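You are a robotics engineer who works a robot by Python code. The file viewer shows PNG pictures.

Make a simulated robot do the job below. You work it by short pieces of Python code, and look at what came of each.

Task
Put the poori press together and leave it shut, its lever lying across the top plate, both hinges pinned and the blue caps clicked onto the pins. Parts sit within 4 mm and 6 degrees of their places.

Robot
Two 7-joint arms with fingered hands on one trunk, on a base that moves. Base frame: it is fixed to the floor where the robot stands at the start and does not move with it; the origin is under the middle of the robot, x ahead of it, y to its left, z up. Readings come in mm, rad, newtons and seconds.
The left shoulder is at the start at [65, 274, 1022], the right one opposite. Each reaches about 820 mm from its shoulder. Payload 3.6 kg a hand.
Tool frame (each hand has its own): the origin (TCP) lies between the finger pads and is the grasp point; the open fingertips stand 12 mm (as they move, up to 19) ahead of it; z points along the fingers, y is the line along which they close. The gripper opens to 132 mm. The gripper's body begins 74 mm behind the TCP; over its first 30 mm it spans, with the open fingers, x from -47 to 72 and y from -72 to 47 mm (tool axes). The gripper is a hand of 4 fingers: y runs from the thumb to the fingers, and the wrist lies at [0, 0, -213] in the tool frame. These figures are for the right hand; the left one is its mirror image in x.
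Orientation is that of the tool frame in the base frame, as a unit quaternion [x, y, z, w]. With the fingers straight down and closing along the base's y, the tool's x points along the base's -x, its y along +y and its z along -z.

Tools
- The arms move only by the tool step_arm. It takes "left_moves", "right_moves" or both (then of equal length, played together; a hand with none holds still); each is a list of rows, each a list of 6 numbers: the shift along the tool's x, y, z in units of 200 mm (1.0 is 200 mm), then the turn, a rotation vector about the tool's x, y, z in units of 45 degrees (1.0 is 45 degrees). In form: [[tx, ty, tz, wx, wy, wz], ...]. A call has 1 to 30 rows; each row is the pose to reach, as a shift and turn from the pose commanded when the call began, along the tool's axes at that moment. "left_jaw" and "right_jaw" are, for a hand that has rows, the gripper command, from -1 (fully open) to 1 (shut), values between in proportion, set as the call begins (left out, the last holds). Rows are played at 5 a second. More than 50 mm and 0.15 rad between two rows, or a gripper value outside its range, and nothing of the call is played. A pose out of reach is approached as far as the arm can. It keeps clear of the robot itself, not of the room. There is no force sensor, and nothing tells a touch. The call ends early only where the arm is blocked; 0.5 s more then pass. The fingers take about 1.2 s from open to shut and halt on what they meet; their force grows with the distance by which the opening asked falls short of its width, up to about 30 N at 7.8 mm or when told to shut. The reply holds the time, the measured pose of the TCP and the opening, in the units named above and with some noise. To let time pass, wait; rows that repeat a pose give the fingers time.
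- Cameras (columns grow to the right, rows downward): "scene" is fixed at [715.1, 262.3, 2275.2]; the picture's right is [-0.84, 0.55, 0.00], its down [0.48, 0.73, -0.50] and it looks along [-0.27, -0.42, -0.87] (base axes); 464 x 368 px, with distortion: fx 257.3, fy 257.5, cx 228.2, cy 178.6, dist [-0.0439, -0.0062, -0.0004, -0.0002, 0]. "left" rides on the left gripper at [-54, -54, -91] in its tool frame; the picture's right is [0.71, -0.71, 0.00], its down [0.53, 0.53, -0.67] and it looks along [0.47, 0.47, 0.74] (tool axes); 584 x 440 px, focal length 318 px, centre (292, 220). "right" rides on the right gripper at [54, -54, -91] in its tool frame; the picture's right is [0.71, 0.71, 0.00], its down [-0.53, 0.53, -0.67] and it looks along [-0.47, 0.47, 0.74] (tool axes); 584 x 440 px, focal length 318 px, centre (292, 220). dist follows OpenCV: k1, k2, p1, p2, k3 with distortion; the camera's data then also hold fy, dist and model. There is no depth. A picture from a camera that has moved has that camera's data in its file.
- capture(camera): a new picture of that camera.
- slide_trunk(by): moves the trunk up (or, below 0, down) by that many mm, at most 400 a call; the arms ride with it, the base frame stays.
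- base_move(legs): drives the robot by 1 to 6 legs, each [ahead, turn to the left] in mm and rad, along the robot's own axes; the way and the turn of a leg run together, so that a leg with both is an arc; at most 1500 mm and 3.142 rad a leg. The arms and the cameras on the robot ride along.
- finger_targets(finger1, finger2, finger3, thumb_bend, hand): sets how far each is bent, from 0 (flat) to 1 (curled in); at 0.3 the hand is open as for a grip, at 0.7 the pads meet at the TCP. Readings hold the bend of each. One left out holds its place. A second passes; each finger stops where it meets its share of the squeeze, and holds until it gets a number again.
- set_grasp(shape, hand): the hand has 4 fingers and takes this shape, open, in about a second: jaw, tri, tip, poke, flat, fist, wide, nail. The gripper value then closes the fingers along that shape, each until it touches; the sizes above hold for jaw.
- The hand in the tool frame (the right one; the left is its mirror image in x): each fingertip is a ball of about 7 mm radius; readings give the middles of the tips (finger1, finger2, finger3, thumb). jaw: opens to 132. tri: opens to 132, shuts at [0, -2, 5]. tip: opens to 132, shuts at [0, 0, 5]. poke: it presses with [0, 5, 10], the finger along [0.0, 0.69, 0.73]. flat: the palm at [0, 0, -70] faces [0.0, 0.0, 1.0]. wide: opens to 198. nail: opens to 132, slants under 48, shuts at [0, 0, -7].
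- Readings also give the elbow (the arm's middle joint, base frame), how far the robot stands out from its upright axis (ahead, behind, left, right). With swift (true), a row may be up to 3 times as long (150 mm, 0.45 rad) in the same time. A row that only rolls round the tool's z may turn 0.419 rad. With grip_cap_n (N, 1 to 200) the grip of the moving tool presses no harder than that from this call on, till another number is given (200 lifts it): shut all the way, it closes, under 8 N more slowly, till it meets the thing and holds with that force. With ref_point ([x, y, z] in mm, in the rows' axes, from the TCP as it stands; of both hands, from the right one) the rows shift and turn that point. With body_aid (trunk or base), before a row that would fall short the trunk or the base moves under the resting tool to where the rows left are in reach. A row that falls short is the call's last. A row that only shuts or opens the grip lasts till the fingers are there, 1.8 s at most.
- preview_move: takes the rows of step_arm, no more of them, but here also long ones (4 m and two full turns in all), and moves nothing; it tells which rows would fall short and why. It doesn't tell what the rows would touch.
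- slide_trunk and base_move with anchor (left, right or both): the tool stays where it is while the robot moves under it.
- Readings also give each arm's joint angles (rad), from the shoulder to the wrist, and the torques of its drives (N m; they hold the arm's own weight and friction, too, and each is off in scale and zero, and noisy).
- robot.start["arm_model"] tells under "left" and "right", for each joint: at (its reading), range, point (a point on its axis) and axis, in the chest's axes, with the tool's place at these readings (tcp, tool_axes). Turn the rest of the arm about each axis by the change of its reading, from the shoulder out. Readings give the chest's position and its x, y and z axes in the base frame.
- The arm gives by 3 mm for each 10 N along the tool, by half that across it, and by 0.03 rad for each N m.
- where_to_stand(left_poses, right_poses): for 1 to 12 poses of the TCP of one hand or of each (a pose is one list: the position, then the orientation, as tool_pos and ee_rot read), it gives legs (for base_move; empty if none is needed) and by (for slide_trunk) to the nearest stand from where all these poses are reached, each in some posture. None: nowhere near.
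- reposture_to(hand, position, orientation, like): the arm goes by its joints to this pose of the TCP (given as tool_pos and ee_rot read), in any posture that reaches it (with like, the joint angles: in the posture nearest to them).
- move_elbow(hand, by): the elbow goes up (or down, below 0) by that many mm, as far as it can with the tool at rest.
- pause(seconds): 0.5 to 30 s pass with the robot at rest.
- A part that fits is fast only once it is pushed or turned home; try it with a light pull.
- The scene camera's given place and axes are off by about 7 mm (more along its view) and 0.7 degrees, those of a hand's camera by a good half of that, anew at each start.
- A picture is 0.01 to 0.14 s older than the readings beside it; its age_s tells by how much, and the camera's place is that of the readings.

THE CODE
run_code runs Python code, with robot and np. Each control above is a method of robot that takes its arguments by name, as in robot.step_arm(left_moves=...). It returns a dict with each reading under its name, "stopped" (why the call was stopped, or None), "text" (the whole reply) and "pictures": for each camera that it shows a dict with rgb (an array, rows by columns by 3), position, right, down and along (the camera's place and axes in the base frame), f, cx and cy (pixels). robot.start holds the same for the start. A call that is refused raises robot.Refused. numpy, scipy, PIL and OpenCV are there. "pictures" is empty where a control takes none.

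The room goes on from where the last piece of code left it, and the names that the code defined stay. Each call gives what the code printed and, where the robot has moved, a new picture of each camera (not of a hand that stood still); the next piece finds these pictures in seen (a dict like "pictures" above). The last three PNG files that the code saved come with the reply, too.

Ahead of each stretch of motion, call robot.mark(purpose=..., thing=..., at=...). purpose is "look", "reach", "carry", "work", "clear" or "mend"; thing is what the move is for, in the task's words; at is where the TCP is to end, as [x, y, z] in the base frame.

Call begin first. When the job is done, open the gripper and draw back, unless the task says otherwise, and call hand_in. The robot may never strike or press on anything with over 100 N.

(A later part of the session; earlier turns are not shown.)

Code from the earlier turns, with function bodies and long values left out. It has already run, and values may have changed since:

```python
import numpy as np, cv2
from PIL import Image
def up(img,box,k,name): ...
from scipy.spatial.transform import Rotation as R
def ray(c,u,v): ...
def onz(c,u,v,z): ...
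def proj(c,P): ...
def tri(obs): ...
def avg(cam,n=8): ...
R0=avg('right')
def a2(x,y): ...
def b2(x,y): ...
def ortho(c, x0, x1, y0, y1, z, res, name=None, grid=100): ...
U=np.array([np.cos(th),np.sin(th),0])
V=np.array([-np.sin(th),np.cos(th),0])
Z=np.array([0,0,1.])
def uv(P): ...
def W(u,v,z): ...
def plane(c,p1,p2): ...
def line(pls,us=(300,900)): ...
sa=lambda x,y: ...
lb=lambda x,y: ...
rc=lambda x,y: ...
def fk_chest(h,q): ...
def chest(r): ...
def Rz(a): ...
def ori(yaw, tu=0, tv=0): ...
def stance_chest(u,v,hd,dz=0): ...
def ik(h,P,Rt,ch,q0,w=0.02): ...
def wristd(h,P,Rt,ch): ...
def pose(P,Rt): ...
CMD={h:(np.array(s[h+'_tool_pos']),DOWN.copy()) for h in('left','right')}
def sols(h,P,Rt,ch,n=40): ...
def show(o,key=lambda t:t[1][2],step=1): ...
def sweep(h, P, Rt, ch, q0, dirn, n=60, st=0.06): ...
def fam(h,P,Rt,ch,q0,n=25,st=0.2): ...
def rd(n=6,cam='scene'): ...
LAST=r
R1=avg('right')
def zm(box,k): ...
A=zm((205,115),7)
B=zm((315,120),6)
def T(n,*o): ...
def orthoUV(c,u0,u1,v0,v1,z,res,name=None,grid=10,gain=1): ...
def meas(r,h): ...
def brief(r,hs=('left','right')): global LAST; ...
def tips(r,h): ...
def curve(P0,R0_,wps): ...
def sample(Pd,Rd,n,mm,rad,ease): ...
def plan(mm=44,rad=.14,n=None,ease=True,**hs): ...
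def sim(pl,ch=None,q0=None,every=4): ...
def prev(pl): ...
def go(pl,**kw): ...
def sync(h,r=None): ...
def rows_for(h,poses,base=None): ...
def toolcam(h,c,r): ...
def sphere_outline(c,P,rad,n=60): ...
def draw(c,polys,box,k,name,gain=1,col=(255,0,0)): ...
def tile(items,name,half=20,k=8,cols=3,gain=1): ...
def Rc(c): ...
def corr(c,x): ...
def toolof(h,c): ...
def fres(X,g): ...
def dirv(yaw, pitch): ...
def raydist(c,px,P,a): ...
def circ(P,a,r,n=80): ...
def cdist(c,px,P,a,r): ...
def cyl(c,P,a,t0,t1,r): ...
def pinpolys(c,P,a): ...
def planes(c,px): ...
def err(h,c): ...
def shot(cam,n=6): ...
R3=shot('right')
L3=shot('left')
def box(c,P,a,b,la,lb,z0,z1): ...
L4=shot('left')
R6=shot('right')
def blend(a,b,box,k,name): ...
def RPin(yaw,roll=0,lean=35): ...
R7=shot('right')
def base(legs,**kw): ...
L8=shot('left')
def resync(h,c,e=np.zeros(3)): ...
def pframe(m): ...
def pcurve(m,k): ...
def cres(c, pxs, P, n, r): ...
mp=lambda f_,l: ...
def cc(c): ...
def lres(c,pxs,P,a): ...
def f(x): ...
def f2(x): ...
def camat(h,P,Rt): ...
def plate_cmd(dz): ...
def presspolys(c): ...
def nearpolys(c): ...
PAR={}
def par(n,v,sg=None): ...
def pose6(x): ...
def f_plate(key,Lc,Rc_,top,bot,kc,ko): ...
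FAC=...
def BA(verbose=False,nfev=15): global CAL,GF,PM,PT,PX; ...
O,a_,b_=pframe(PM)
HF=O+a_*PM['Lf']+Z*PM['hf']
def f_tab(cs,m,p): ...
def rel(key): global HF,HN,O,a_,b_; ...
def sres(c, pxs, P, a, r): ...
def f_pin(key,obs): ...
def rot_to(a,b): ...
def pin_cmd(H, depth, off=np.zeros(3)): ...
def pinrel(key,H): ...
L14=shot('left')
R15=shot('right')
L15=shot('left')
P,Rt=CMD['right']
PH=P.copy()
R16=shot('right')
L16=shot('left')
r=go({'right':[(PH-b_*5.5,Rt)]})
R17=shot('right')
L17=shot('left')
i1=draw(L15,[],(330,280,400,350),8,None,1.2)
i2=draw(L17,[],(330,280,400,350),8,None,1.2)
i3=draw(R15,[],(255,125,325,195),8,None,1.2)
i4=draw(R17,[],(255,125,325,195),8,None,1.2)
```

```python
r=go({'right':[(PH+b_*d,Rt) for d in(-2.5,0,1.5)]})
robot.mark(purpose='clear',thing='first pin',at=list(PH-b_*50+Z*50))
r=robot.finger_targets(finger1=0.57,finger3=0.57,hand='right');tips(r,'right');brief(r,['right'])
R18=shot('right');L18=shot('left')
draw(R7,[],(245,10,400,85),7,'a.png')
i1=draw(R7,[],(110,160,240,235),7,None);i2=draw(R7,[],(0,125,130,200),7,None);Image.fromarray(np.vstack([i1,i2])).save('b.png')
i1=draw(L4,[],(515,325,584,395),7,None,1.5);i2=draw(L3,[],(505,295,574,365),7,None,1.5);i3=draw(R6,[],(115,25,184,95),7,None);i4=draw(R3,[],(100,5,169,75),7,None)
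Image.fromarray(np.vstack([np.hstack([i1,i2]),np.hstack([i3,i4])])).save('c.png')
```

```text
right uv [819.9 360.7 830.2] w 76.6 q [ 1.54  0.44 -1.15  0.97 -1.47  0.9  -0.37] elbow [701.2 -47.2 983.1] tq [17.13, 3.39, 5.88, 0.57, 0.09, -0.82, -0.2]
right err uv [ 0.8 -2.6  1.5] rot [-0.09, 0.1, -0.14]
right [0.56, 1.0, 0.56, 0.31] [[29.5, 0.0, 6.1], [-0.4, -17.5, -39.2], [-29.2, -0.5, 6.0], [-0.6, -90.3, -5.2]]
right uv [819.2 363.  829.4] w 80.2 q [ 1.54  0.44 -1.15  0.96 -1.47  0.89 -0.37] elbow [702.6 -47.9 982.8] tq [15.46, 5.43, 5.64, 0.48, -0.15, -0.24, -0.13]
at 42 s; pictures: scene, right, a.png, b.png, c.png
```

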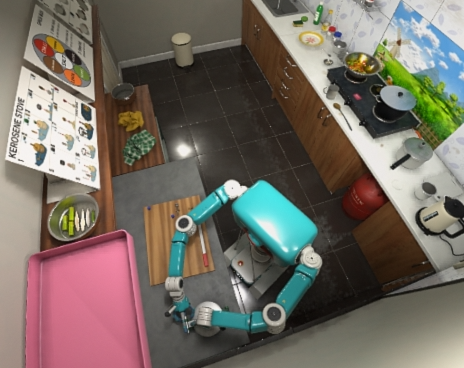

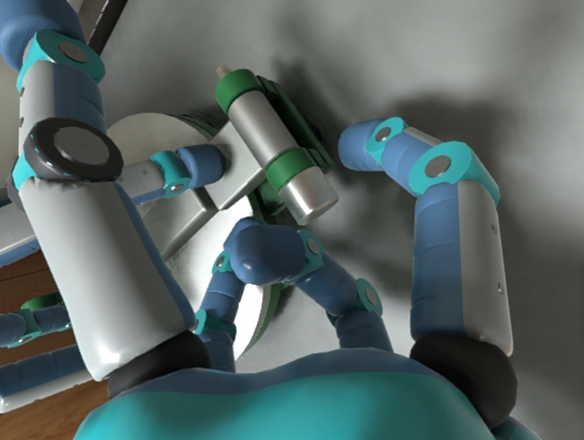

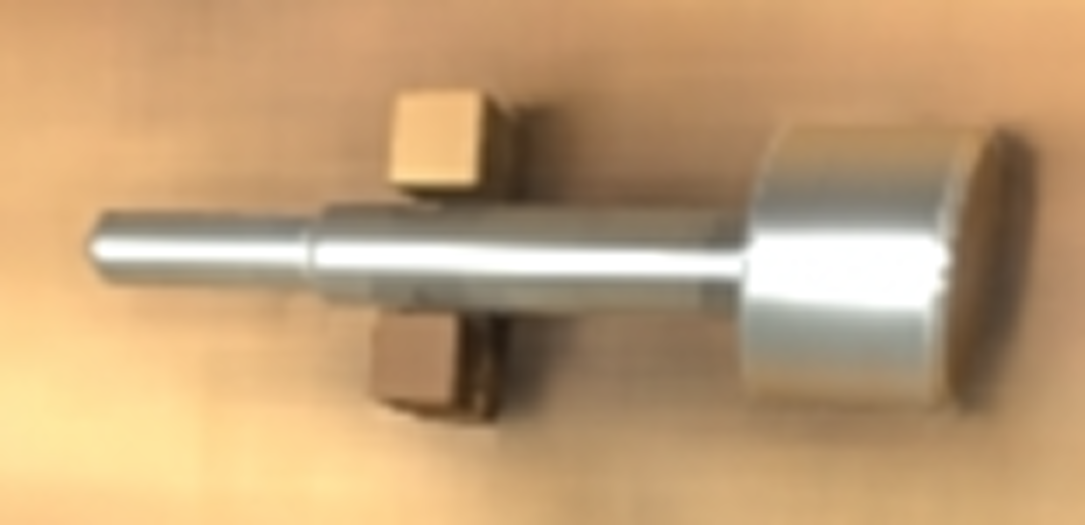

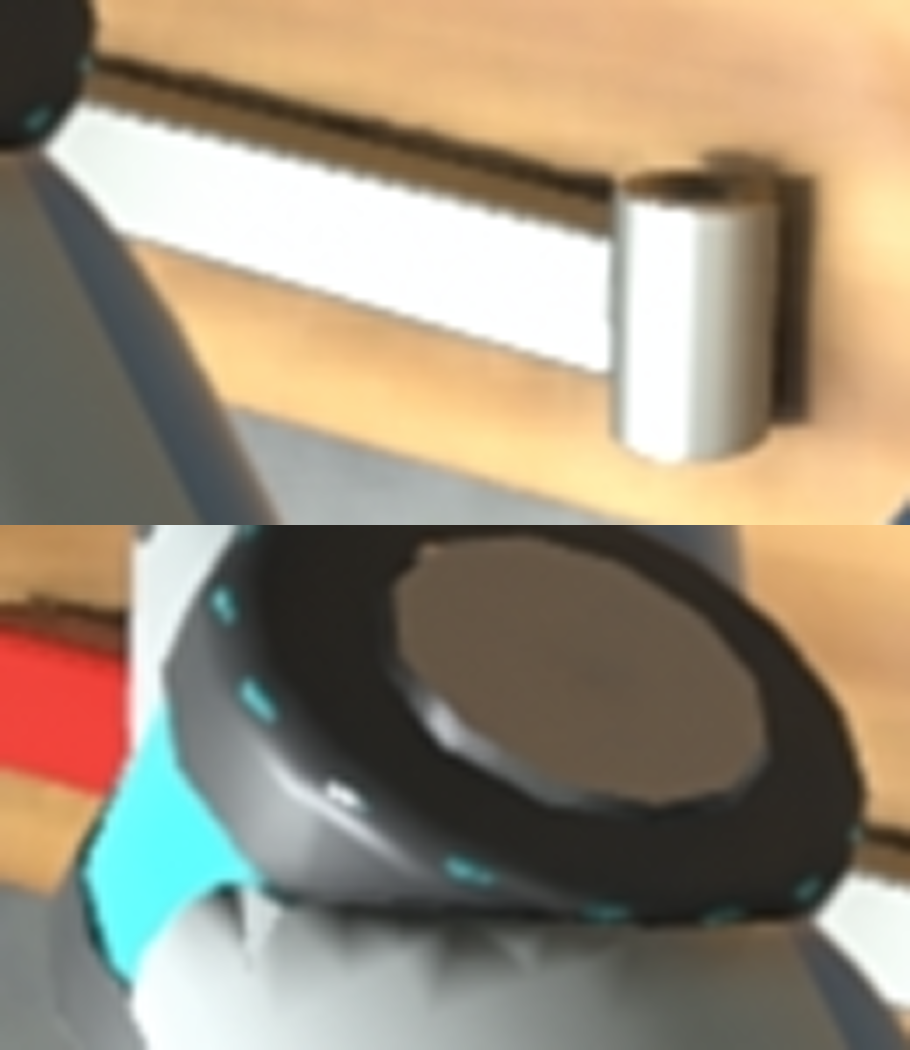

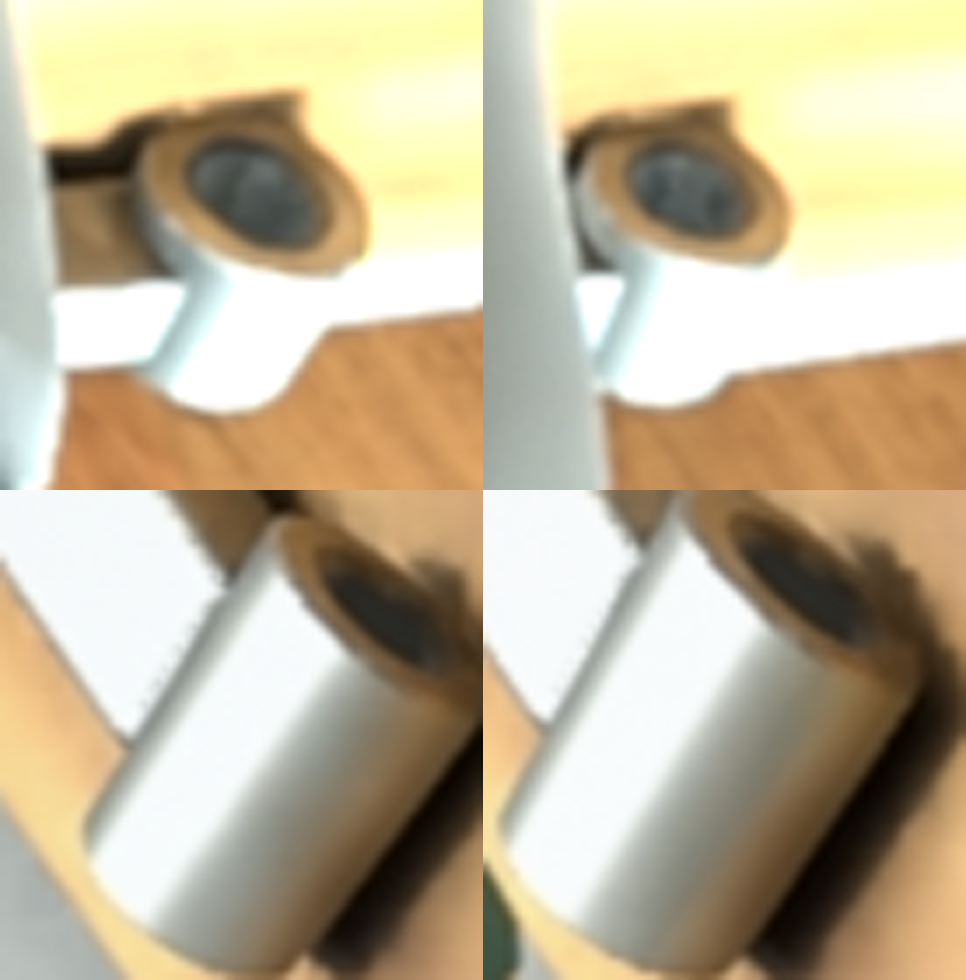

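```python
U7=zm((245,10),7);V7=zm((110,160),7);X7=zm((515,325),7);Y7=zm((115,25),7)
par('pinB',[741,-260,801.3,3.5,0])
FAC.append(('pinB',[R7],f_pin('pinB',[(R7,'s2',mp(U7,[(110,212),(305,217),(110,283),(300,290)])),(R7,'s1',mp(U7,[(335,205),(745,210),(335,303),(740,318)])),(R7,'sh',mp(U7,[(795,125),(985,130),(765,400),(940,405)])),
  (R7,'tip',mp(U7,[(88,248)])),(R7,'step',mp(U7,[(312,250)])),(R7,'under',mp(U7,[(742,290),(755,185)])),(R7,'end',mp(U7,[(938,300),(955,190),(1002,190),(985,320)])),(R1,'tip0',[A(743,563)])])))
FAC.append(('pinBz',[],lambda cs,m,p:np.r_[(p['pinB'][2]-p['pinA'][2])/.3,p['pinB'][4]/1.]))
par('lv',[9.5,15.2,8,5.5],[1,1,2,2])   # knuckle radius, half width, bar half width, bar half height
par('lv0',[631,-153,801,0,0,86])
def lpose(x):
    M=Rz(x[5])@R.from_rotvec(np.radians(x[3]*U+x[4]*V)).as_matrix();return W(*x[:3]),M@U,M@V,M@Z
def f_lever(key,obs):
    def f(cs,m,p):
        K,a,b,n=lpose(p[key]);rk,wk,wb,hb=p['lv'];res=[]
        for c,k,px in obs:
            c=cs(c)
            if k=='sil':res.append(sres(c,px,K,b,rk))
            elif k in('endR','endL'):res.append(cres(c,px,K+b*wk*(1 if k=='endL' else -1),b,rk))
            elif k in('chR','chL'):res.append(cres(c,px,K+b*wk*(1 if k=='chL' else -1),b,p['pl'][6]))
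            else:res.append(lres(c,px,K+a*60+b*wb*(1 if k[1]=='L' else -1)+n*hb*(1 if k[0]=='t' else -1),a))
        return np.concatenate(res)/.8
    return f
FAC.append(('lv0',[L4,R6,R7],f_lever('lv0',[(L4,'endR',mp(X7,[(140,175),(215,118),(320,155),(368,235),(300,277),(200,245)])),(R6,'endR',mp(Y7,[(280,45),(330,135),(420,205)])),(R6,'endL',mp(Y7,[(87,355),(140,435),(240,482)])),
 (R6,'sil',mp(Y7,[(90,325),(262,50),(315,455),(475,240)])),(R7,'endR',mp(V7,[(620,190),(700,168),(775,195),(700,207)])),(R7,'endL',mp(V7,[(617,428),(680,462),(765,440)])),(R7,'sil',mp(V7,[(615,220),(612,410),(778,220),(772,420)])),
 (R7,'tR',mp(V7,[(90,103),(610,240)])),(R7,'tL',mp(V7,[(125,232),(605,372)])),(R7,'bR',mp(V7,[(95,72),(600,203)])),(R1,'tL',mp(B,[(392,168),(850,397)])),(R1,'tR',mp(B,[(350,215),(825,445)])),(R0,'tR',mp(b2,[(572,232),(812,598)])),(R0,'tL',mp(b2,[(602,212),(838,590)]))])))
BA()
K0,la,lb,ln=lpose(PAR['lv0'][0])
for k in('r1','r2','r3','r4'):print(k,(PT[k]-K0)@la,(PT[k]-K0)@lb,(PT[k]-K0)@ln)
```

```text
right [-2.76, 0.37, -7.05, -0.5, -0.16, 0.34] [0.27, 0.4, 0.8, 0.09, 0.09, 0.09]
left [-0.55, -2.71, -3.01, 0.21, -0.05, -0.33] [0.33, 0.43, 0.79, 0.12, 0.12, 0.1]
scene [-0.47, 0.5, -0.89, -0.19, -0.2, 0.07] [5.61, 5.68, 5.2, 0.22, 0.21, 0.4]
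{'cu': (714.2, 0.5), 'cv': (400.3, 0.5), 'psi': (0.0, 0.2), 'rw': (68.3, 0.3), 'zw': (811.0, 0.9), 'rg': (79.7, 0.4), 'zg': (810.3, 0.9), 'zb': (800.9, 0.9), 'Lf': (105.6, 0.5), 'hf': (821.0, 0.7), 'Ln': (105.0, 0.7), 'hn': (840.6, 1.1), 'wo': (26.0, 0.2), 'wi': (15.8, 0.2), 'rl': (9.4, 0.1), 'rc': (6.0, 0.1)}
tab [26.31, 810.0] [0.7 5. ]
pl [79.72, 6.2, 105.6, 9.91, 15.16, 8.43, 5.74, 11.0, 20.58] [0.3 0.3 0.4 0.8 0.6 0.2 0.2 0.2 0.6]
pl9 [716.62, 385.19, 884.9, -0.1, 3.12, -0.12] [0.5 0.5 0.8 0.3 0.2 0.3]
pl10 [714.5, 401.48, 834.06, 0.3, -0.07, -0.15] [0.5 0.5 0.9 0.3 0.3 0.2]
pin [9.69, 15.28, 3.94, 40.68, 2.78, 63.29] [0.1 0.2 0.1 0.3 0.1 0.3]
pin10 [816.63, 308.35, 872.45, -1.15, -6.7] [0.5 0.5 0.9 0.3 0.4]
pinA [661.58, -256.56, 801.58, 2.92, -0.38] [0.5 0.6 0.8 0.3 0.7]
pin13 [820.49, 304.39, 820.09, 0.18, 1.14] [0.4 0.5 0.7 0.3 0.3]
pinB [741.61, -260.53, 801.62, 3.11, -0.08] [0.6 0.6 0.9 0.3 0.7]
lv [8.8, 14.93, 7.95, 5.59] [0.1 0.2 0.3 0.8]
lv0 [631.04, -151.68, 800.33, -0.08, 0.27, 85.6] [0.5 0.6 0.9 0.9 0.6 0.2]
pinAz [ 0.4 -0.3]
pin13 [ 0.7 -1.4  1.1  0.8  0.2  0.1  0.8 -0.9 -0.9 -1.  -0.8 -1.   0.6  1.   0.1  0.2 -0.3 -0.4  1.2 -0.3  0.7  1.8  0.2 -0.4 -0.5 -0.4  0.5 -0.7 -0.2 -0.5  1.4
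 -0.7  0.4 -0.4  0.4  0.6  0.8  0.8  1.2]
pinB [ 0.4  0.1  0.1  0.3 -0.4  0.  -0.3 -0.1  0.7 -0.2  0.7 -0.   0.6 -0.3  0.3  0.7 -0.1  0.2  1.   0.9 -0.4 -0.1]
pinBz [ 0.2 -0.1]
lv0 [ 0.4 -1.7 -0.7  0.5 -1.3 -1.2 -0.5  0.4  0.4 -0.   0.6 -1.1  0.1  0.7  0.5  0.7  0.3  0.1 -0.5 -0.3 -0.4  0.4 -0.2  0.6  0.4  0.1  0.6 -0.1  0.2 -0.2 -0.
  0.1  0.2  0.1  0.3 -0.4 -0.4 -0.1 -0.1 -0.2  0.1]
r1 299.49808779891487 9.544983236968806 4.541304603854705
r2 295.6695091986411 -10.815110806791585 9.730729606989842
r3 230.4934447809022 10.628832853815839 5.474068274227912
r4 227.95789391512827 -10.663799308350677 6.832121008309565
at 42 s; pictures: none, as the robot has not moved
```

```python
x=PAR['pinB'][0];PB=W(*x[:3]);aB=dirv(x[3],0);RB=RPin(180-x[3]);GRB=PB-aB*8.0-RB[:,2]*8+Z*0.2
GLV=K0+la*130;GLV[2]=807;RLV=ori(85.6)
PL_,RL_=CMD['left'];PR_,RR_=CMD['right']
pr=plan(n=17,right=[(PR_-RR_[:,2]*45-b_*10,RR_),(W(790,0,900),RPin(178)),(GRB-RB[:,2]*75,RB),(GRB-RB[:,2]*22,RB)],mm=46)['right']
for n_ in (17,18,19,20):
    pr=plan(n=n_,right=[(PR_-RR_[:,2]*45-b_*10,RR_),(W(790,0,900),RPin(178)),(GRB-RB[:,2]*75,RB),(GRB-RB[:,2]*22,RB)])['right']
    print(n_,max(np.linalg.norm(np.diff([p[0] for p in pr],axis=0),axis=1)))
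pll=plan(n=18,left=[(PL_+Z*55,RL_),(W(680,200,905),ori(135)),(GLV+Z*70,ori(90)),(GLV+Z*35,RLV)])['left']
pr=plan(n=21,right=[(PR_-RR_[:,2]*45-b_*10,RR_),(W(790,0,900),RPin(178)),(GRB-RB[:,2]*75,RB),(GRB-RB[:,2]*22,RB)])['right']
pl={'left':[(PL_,RL_)]*3+pll,'right':pr}
print(max((R.from_matrix(a[1])*R.from_matrix(b[1]).inv()).magnitude() for a,b in zip(pll,pll[1:])))
sim(pl,every=3);r=prev(pl)
print([int(np.linalg.norm(a[0]-b[0])) for a,b in zip(pl['left'],pl['right'])])
```

```text
17 48.31252893161792
18 45.41961582595905
19 42.85358350095322
20 40.561997465695235
0.11746817362213054
left 2 [ 1.86  0.58 -1.64  1.11 -1.24  1.36  2.  ] el [ 434.7  487.5 1081.4] e 0.0 m 0.65
left 5 [ 1.94  0.58 -1.59  1.07 -1.2   1.47  1.87] el [ 431.7  478.9 1109. ] e 0.0 m 0.53
left 8 [ 2.    0.49 -1.53  1.17 -1.18  1.5   1.73] el [ 443.6  448.9 1119.3] e 0.0 m 0.51
left 11 [ 2.05  0.31 -1.47  1.17 -1.17  1.52  1.6 ] el [ 462.2  390.1 1121.9] e 0.0 m 0.49
left 14 [ 2.12  0.06 -1.41  1.04 -1.17  1.53  1.42] el [ 471.1  310.4 1115. ] e 0.0 m 0.46
left 17 [ 2.23 -0.25 -1.39  0.71 -1.11  1.54  1.09] el [ 454.3  210.7 1096.4] e 0.0 m 0.15
left 20 [ 2.18 -0.32 -1.46  0.69 -1.12  1.47  0.88] el [ 454.1  198.2 1072.2] e 0.0 m 0.08
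right 2 [ 1.52  0.74 -1.13  1.34 -1.47  0.96 -0.23] el [ 725.  -134.  1006.6] e 0.0 m 1.05
right 5 [ 1.44  1.08 -1.07  1.68 -1.39  1.01 -0.2 ] el [ 718.5 -240.4 1024.4] e 0.0 m 0.83
right 8 [ 1.32  1.41 -0.99  1.9  -1.24  1.04 -0.33] el [ 676.1 -337.  1045.5] e 0.0 m 0.61
right 11 [ 1.16  1.78 -0.97  2.01 -0.97  0.99 -0.64] el [ 598.2 -411.5 1084.4] e 0.0 m 0.50
right 14 [ 1.1   2.12 -1.15  2.   -0.64  0.99 -1.14] el [ 513.6 -440.5 1130.9] e 0.0 m 0.45
right 17 [ 1.12  2.29 -1.42  1.86 -0.48  1.12 -1.56] el [ 464.6 -446.6 1146.7] e 0.0 m 0.28
right 20 [ 1.1   2.23 -1.54  1.89 -0.47  0.97 -1.65] el [ 481.4 -447.8 1136.9] e 0.0 m 0.34
preview: left hand would fall short: row 14, 15, 16, 17, 18, 19, 20, 21 (row 14: the arm would meet the robot's body; short by 7.0 mm and 0.017 rad; no clear posture reaches the last pose from here; with body_aid the robot looks for a place from which the rows are in reach)
left fingertips at the last pose, as now bent (base frame): [[635.0, -125.0, 841.0], [593.0, -192.0, 840.0], [582.0, -269.0, 840.0], [621.0, -203.0, 839.0]]
right fingertips at the last pose, as now bent (base frame): [[662.0, -486.0, 821.0], [631.0, -487.0, 868.0], [607.0, -467.0, 822.0], [657.0, -413.0, 882.0]]
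[112, 132, 160, 186, 216, 243, 259, 267, 271, 273, 276, 280, 283, 285, 286, 288, 289, 298, 307, 291, 282]
at 42 s; pictures: scene
```

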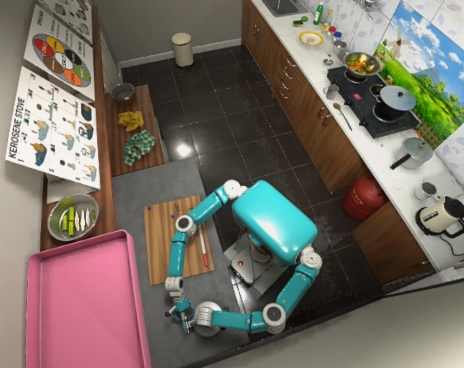

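```python
pll=plan(n=9,left=[(PL_+Z*50,RL_),(W(625,265,900),ori(128))])['left']
pr=plan(n=12,right=[(PR_-RR_[:,2]*45-b_*10,RR_),(W(860,100,890),RPin(212))])['right']
pl={'left':[(PL_,RL_)]*3+pll,'right':pr}
sim(pl,every=4);r=prev(pl)
if r['text'].startswith('every row'):
    robot.mark(purpose='clear',thing='top plate and first pin',at=list(pl['left'][-1][0]))
    r=go(pl,left_jaw=0.35);tips(r,'left')
    R19=shot('right');L19=shot('left')
```

```text
left 3 [ 1.89  0.59 -1.62  1.1  -1.23  1.39  1.99] el [ 432.9  485.9 1092.1] e 0.0 m 0.61
left 7 [ 1.95  0.62 -1.55  1.23 -1.2   1.48  1.64] el [ 424.9  485.8 1116.2] e 0.0 m 0.52
left 11 [ 2.01  0.6  -1.47  1.57 -1.19  1.47  1.57] el [ 425.6  473.8 1132.3] e 0.0 m 0.54
right 3 [ 1.52  0.68 -1.08  1.21 -1.37  1.03 -0.46] el [ 722.8 -119.1 1000.8] e 0.0 m 0.98
right 7 [ 1.46  0.86 -0.99  1.21 -1.19  1.32 -0.87] el [ 726.8 -176.6 1006.2] e 0.0 m 0.69
right 11 [ 1.44  0.95 -0.96  1.11 -1.11  1.54 -1.19] el [ 724.8 -206.  1011.8] e 0.0 m 0.46
preview: every row is in reach
left fingertips at the last pose, as now bent (base frame): [[643.0, 155.0, 898.0], [657.0, 77.0, 898.0], [701.0, 12.0, 898.0], [685.0, 88.0, 897.0]]
right fingertips at the last pose, as now bent (base frame): [[882.0, -130.0, 885.0], [857.0, -150.0, 932.0], [826.0, -147.0, 886.0], [835.0, -73.0, 946.0]]
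left uv [620.1 264.2 901.9] w 44.9 q [ 2.    0.61 -1.46  1.6  -1.2   1.47  1.58] elbow [ 424.1  475.6 1132.9] tq [13.7, 3.27, 5.96, -2.49, 0.03, -0.04, -0.37]
right uv [858.2 101.  891.4] w 80.4 q [ 1.44  0.95 -0.95  1.12 -1.11  1.55 -1.18] elbow [ 725.  -206.9 1012.7] tq [14.68, 5.61, 5.63, -0.38, 0.0, -0.04, -0.01]
left err uv [-4.9 -0.8  1.9] rot [0.04, -0.25, 0.17]
right err uv [-1.8  1.   1.4] rot [0.02, 0.06, 0.29]
left [0.07, 0.57, 0.06, 0.57] [[-94.0, -0.7, -6.7], [0.1, 28.1, 5.2], [95.1, 0.2, -8.7], [-0.2, -27.7, 5.0]]
at 45 s; pictures: scene, right, left
```

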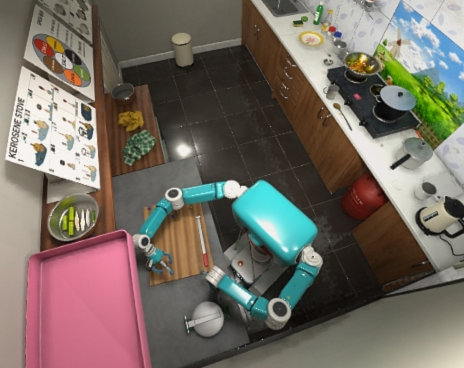

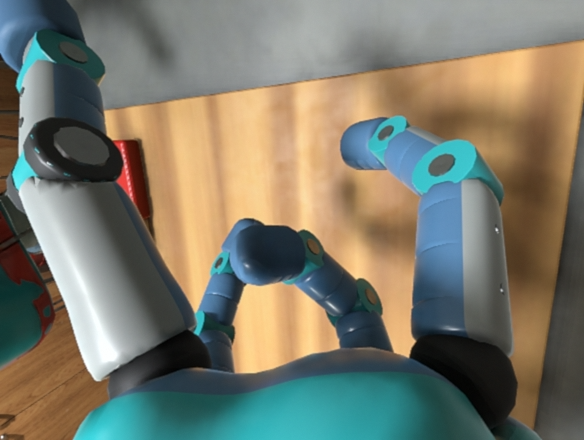

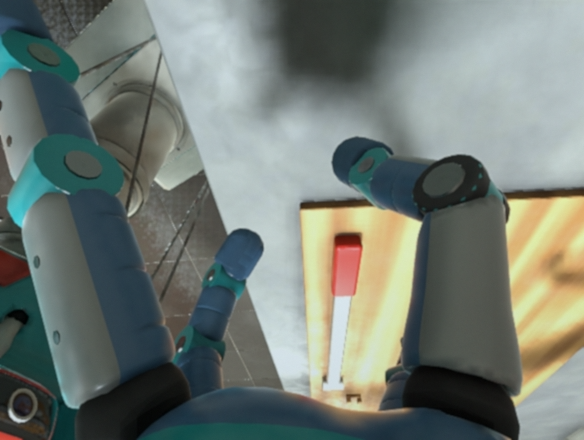

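```python
robot.mark(purpose='reach',thing='lever and second pin',at=list(GLV))
r=base([[0,-0.70]])
R20=shot('right');L20=shot('left')
resync('left',L20,W(-2.5,1,1.2));resync('right',R20,W(-1,1,1))
pl=plan(left=[(GLV+Z*30,RLV)],right=[(GRB-RB[:,2]*22,RB)],mm=25,rad=.08)
sim(pl);r=prev(pl)
print(uv(CMD['left'][0]),uv(CMD['right'][0]),len(pl['left']))
```

```text
left uv [671.9  -0.6 902.9] w 44.9 q [ 2.    0.61 -1.46  1.59 -1.2   1.47  1.58] elbow [ 659.3  287.1 1131.7] tq [14.02, 2.71, 5.51, -2.59, -0.1, -0.08, -0.39]
right uv [ 747.2 -281.3  892.7] w 80.4 q [ 1.44  0.95 -0.95  1.12 -1.11  1.55 -1.18] elbow [ 445.6 -428.4 1014.8] tq [14.31, 5.65, 5.57, -0.24, 0.1, 0.09, -0.21]
base uv [242.   90.5   0. ] heading -14.424058921446715
left err uv [-6.1 -5.9  2.9] rot [-0.16, -0.02, -0.7]
right err uv [-4.2 -9.   2.7] rot [0.13, -0.03, -0.35]
left 3 [ 1.94  0.53 -1.51  1.65 -1.28  1.37  1.66] el [ 664.4  264.4 1107.1] e 0.0 m 0.64
left 4 [ 1.94  0.51 -1.52  1.66 -1.29  1.35  1.68] el [ 664.6  261.2 1103.8] e 0.0 m 0.65
right 3 [ 1.35  0.91 -0.97  1.09 -1.13  1.52 -1.33] el [ 445.4 -426.   984.1] e 0.0 m 0.49
right 4 [ 1.34  0.91 -0.97  1.08 -1.14  1.52 -1.34] el [ 445.5 -425.5  980.8] e 0.0 m 0.49
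preview: every row is in reach
left fingertips at the last pose, as now bent (base frame): [[641.0, -110.0, 844.0], [581.0, -188.0, 832.0], [575.0, -287.0, 845.0], [635.0, -208.0, 832.0]]
right fingertips at the last pose, as now bent (base frame): [[662.0, -485.0, 822.0], [630.0, -486.0, 868.0], [606.0, -466.0, 822.0], [656.0, -411.0, 882.0]]
[674.7  -1.9 901.1] [ 747.6 -282.2  890.9] 5
at 48 s; pictures: scene, right, left
```

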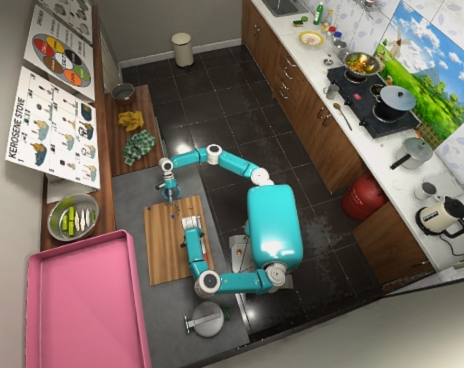

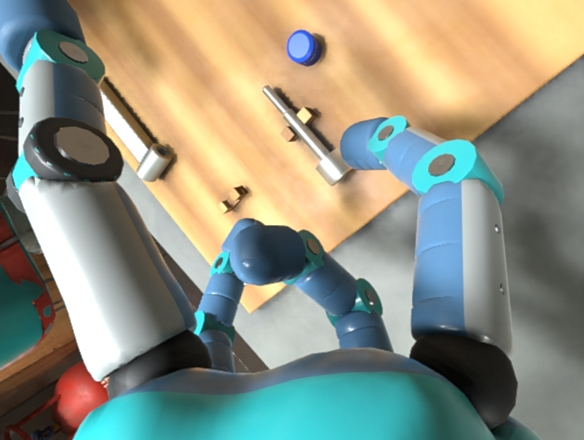

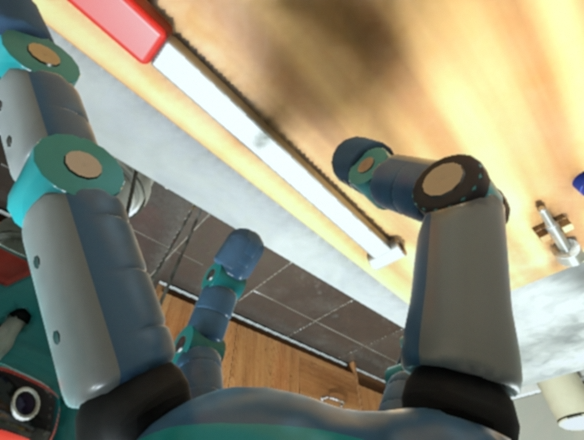

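```python
PIN=dict(zip('rh lh r1 l1 r2 l2'.split(),PAR['pin'][0]))
def leverpolys(c,K,a,b,n):
    rk,wk,wb,hb=PAR['lv'][0];ps=cyl(c,K,b,-wk,wk,rk)
    for i in(-1,1):
        for j in(-1,1):ps.append(proj(c,[K+a*t+b*i*wb+n*j*hb for t in(8,229)]))
    return ps
draw(cc(R20),pinpolys(cc(R20),PB,aB),(250,20,360,195),6,'a.png')
draw(cc(L20),leverpolys(cc(L20),K0,la,lb,ln),(60,0,440,290),3,'b.png')
i1=draw(R20,[],(275,20,335,75),10,None);i2=draw(L8,[],(25,365,85,420),10,None,1.6);Image.fromarray(np.hstack([i1,i2])).save('c.png')
```

```text
at 48 s; pictures: a.png, b.png, c.png
```

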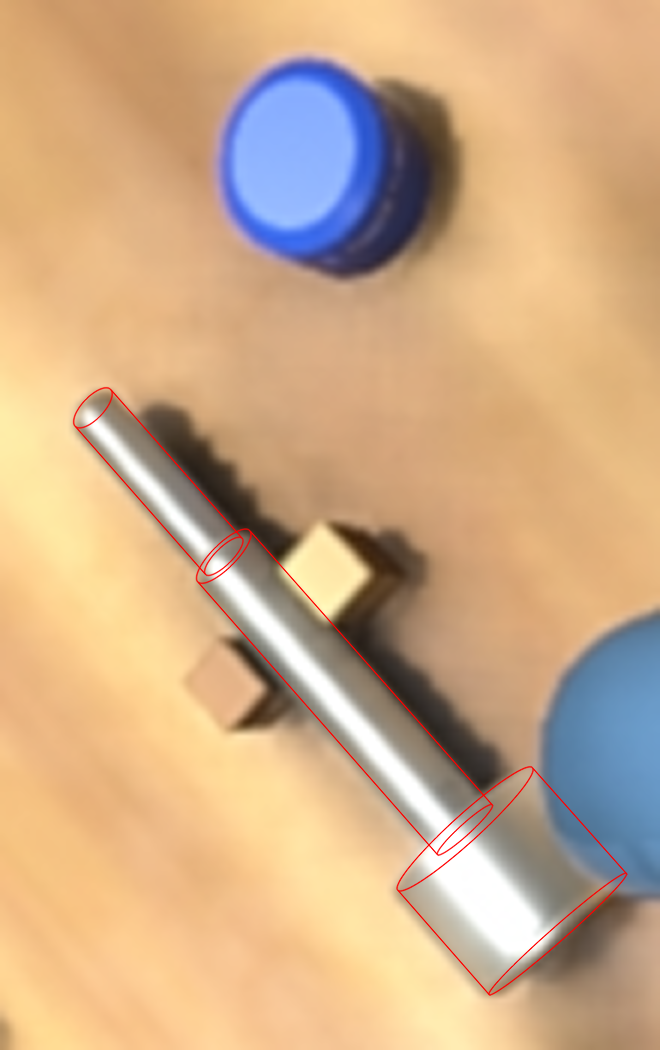

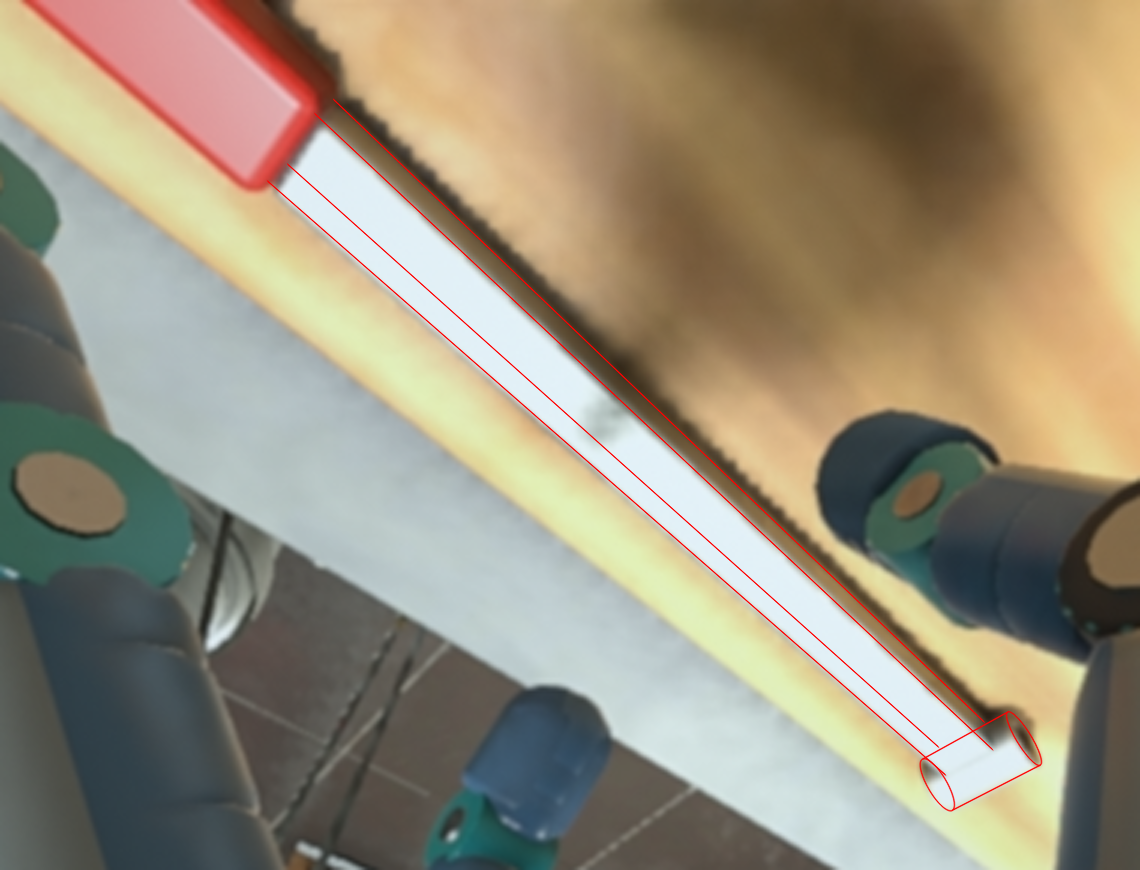

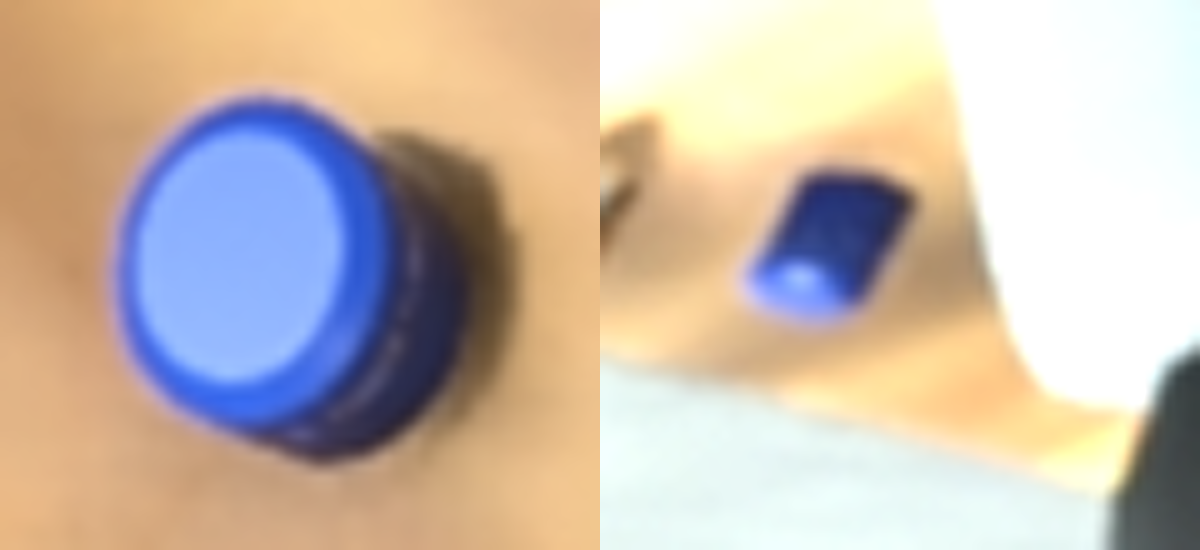

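```python
eL=W(-2,-.3,1.3);eR=W(-1,0,1)
pl=plan(n=7,left=[(GLV+Z*30-eL,RLV),(GLV+Z*8-eL,RLV)],right=[(GRB-RB[:,2]*30-eR,RB),(GRB-RB[:,2]*8-eR,RB)]);r=prev(pl)
r=go(pl)
R21=shot('right');L21=shot('left')
def e2(h,c):
    P1,_=toolof(h,c);P2,_=meas(LAST,h);return (P1+P2)/2-CMD[h][0]
eL=e2('left',L21);eR=e2('right',R21);print(uv(eL),uv(eR))
if np.linalg.norm(eL)<5 and np.linalg.norm(eR)<5:
    r=go({'left':[(GLV+Z*3-eL,RLV),(GLV-eL,RLV)],'right':[(GRB-RB[:,2]*3-eR,RB),(GRB-eR,RB)]})
    R22=shot('right');L22=shot('left');print(uv(e2('left',L22)+CMD['left'][0]-GLV),uv(e2('right',R22)+CMD['right'][0]-GRB));tips(r,'left')
    draw(cc(R22),pinpolys(cc(R22),PB,aB),(170,40,400,270),4,'a.png')
```

```text
preview: every row is in reach
left fingertips at the last pose, as now bent (base frame): [[643.0, -110.0, 821.0], [583.0, -188.0, 809.0], [577.0, -287.0, 822.0], [637.0, -208.0, 809.0]]
right fingertips at the last pose, as now bent (base frame): [[666.0, -477.0, 809.0], [633.0, -479.0, 856.0], [610.0, -459.0, 810.0], [659.0, -404.0, 870.0]]
left uv [641.7 -20.8 815.1] w 44.9 q [ 1.91  0.5  -1.54  1.67 -1.33  1.32  1.7 ] elbow [ 670.   259.9 1093.3] tq [13.61, 2.5, 5.68, -1.36, -0.11, -0.12, -0.29]
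right uv [ 741.7 -276.9  815.1] w 80.4 q [ 1.33  0.89 -0.97  1.09 -1.15  1.5  -1.34] elbow [ 449.4 -418.   977.7] tq [14.25, 6.16, 5.52, 0.15, 0.17, 0.13, -0.16]
left err uv [-1.3  0.9  1.4] rot [-0.09, 0.07, 0.2]
right err uv [-0.   0.8  1.2] rot [0.11, 0.25, 0.37]
[-1.9  1.3  0.7] [0.  0.6 1.2]
left uv [641.3 -23.1 806.2] w 44.9 q [ 1.9   0.49 -1.55  1.66 -1.34  1.31  1.7 ] elbow [ 672.   256.6 1088.8] tq [14.11, 2.84, 5.83, -1.53, -0.08, -0.11, -0.33]
right uv [ 740.5 -274.2  808. ] w 80.4 q [ 1.31  0.89 -0.98  1.1  -1.15  1.49 -1.33] elbow [ 446.8 -423.   972.3] tq [14.69, 6.23, 5.46, 0.07, 0.17, 0.03, -0.09]
left err uv [-1.5  0.3 -0.1] rot [-0.09, 0.07, 0.2]
right err uv [-0.4 -0.5  0.9] rot [0.11, 0.25, 0.37]
[-0.2 -0.5 -1. ] [ 0.  -1.2 -0.7]
left [0.07, 0.57, 0.06, 0.57] [[-94.0, -0.7, -6.7], [0.1, 28.1, 5.2], [95.1, 0.2, -8.7], [-0.2, -27.7, 5.0]]
at 51 s; pictures: scene, right, left, a.png
```

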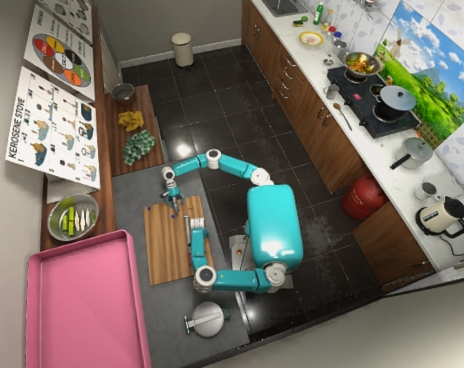

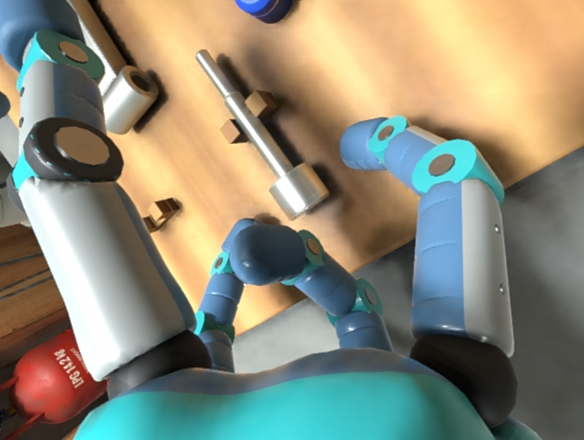

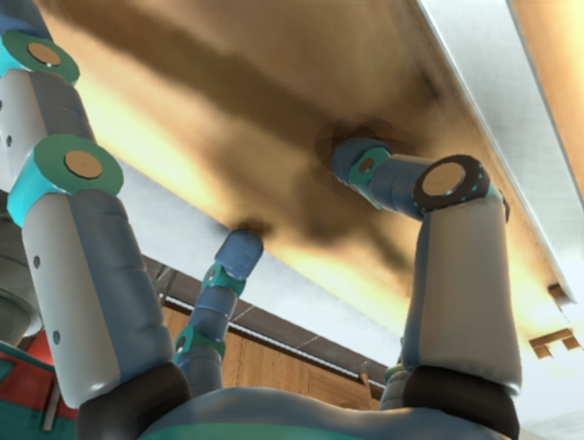

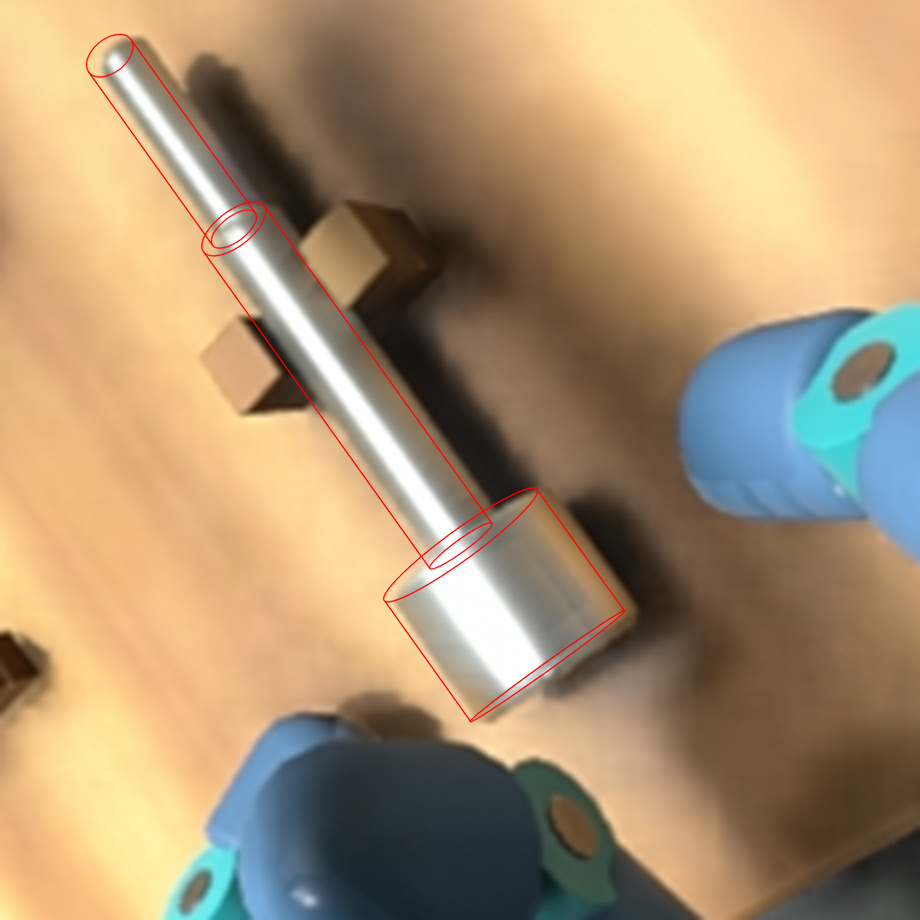

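```python
S22=avg('scene');S22['cam']='scene'
Image.fromarray(np.hstack([L21['rgb'],L22['rgb']])).save('a.png')
Image.fromarray(np.hstack([R21['rgb'],R22['rgb']])).save('b.png')
up(S22['rgb'],(135,160,255,300),7,'c.png')
```

```text
at 51 s; pictures: a.png, b.png, c.png
```

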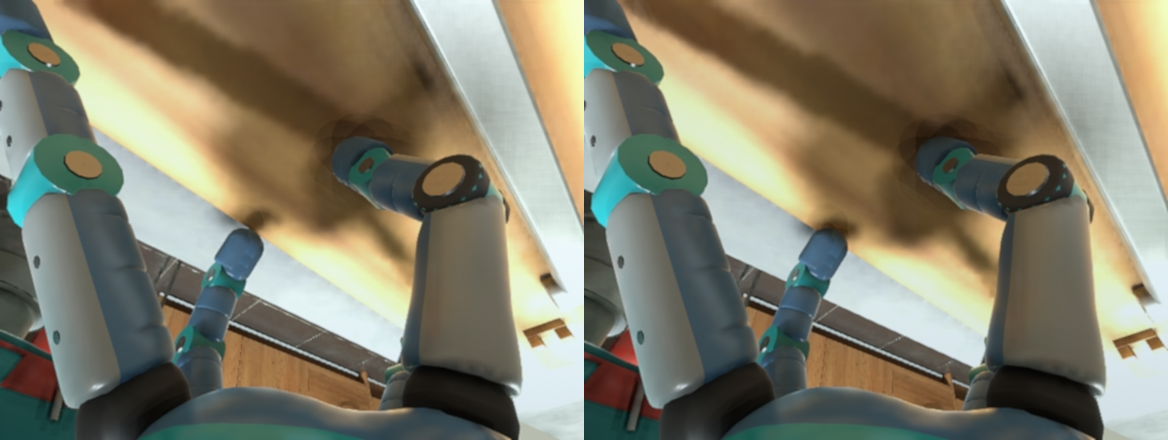

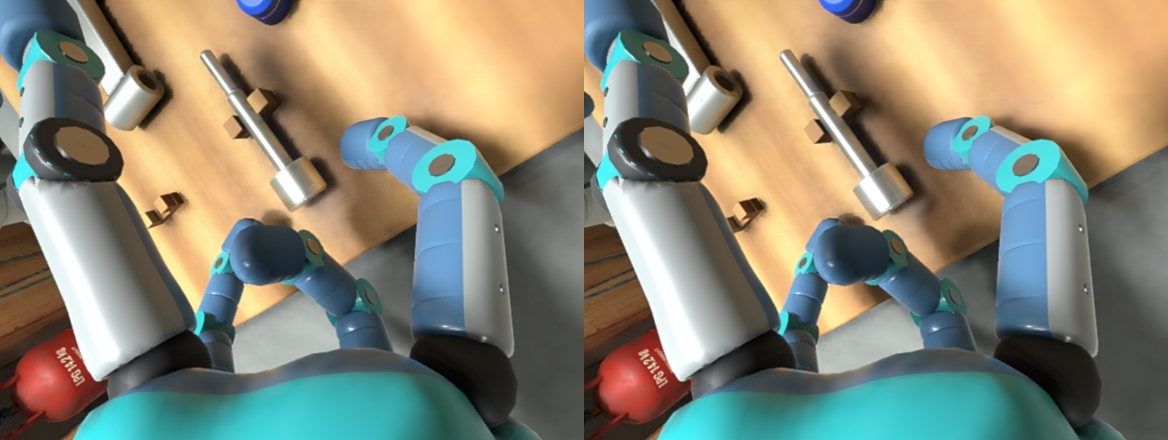

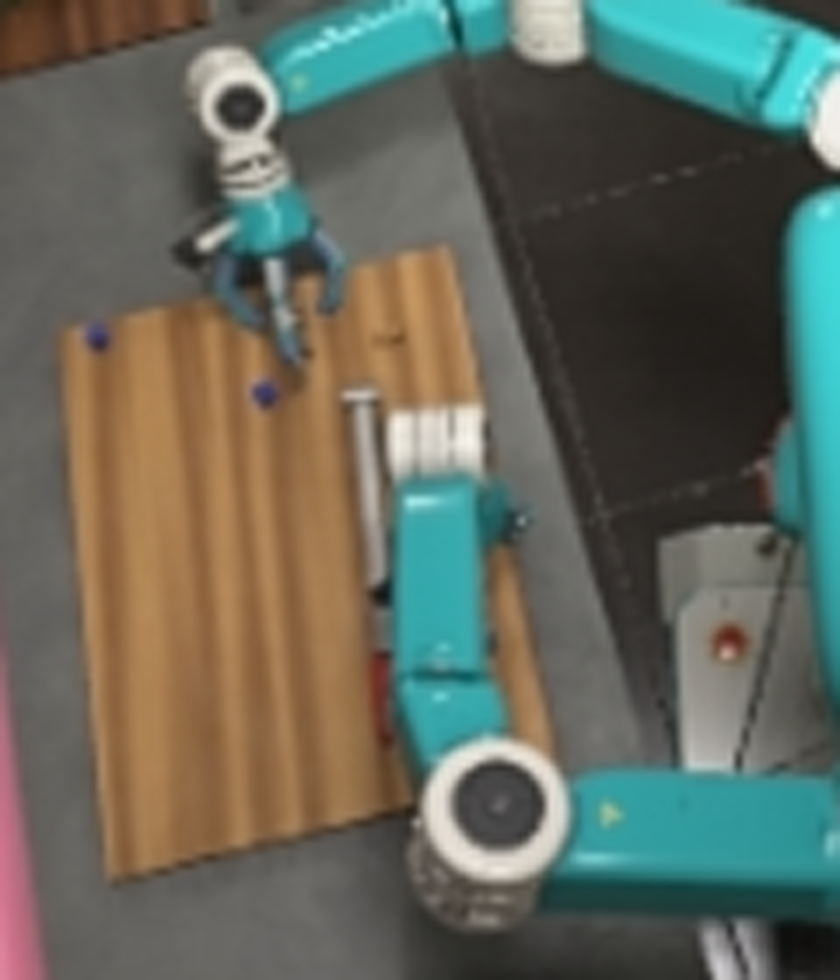

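```python
i1=draw(R22,[],(60,0,180,145),6,None);Image.fromarray(i1).save('a.png')
draw(L22,[],(400,0,584,330),3.3,'b.png',.8)
c=cc(S22);draw(c,[proj(c,circ(O+Z*817,Z,80))]+pinpolys(c,HF-b_*26,b_),(175,290,245,350),12,'c.png');
```

```text
at 51 s; pictures: a.png, b.png, c.png
```

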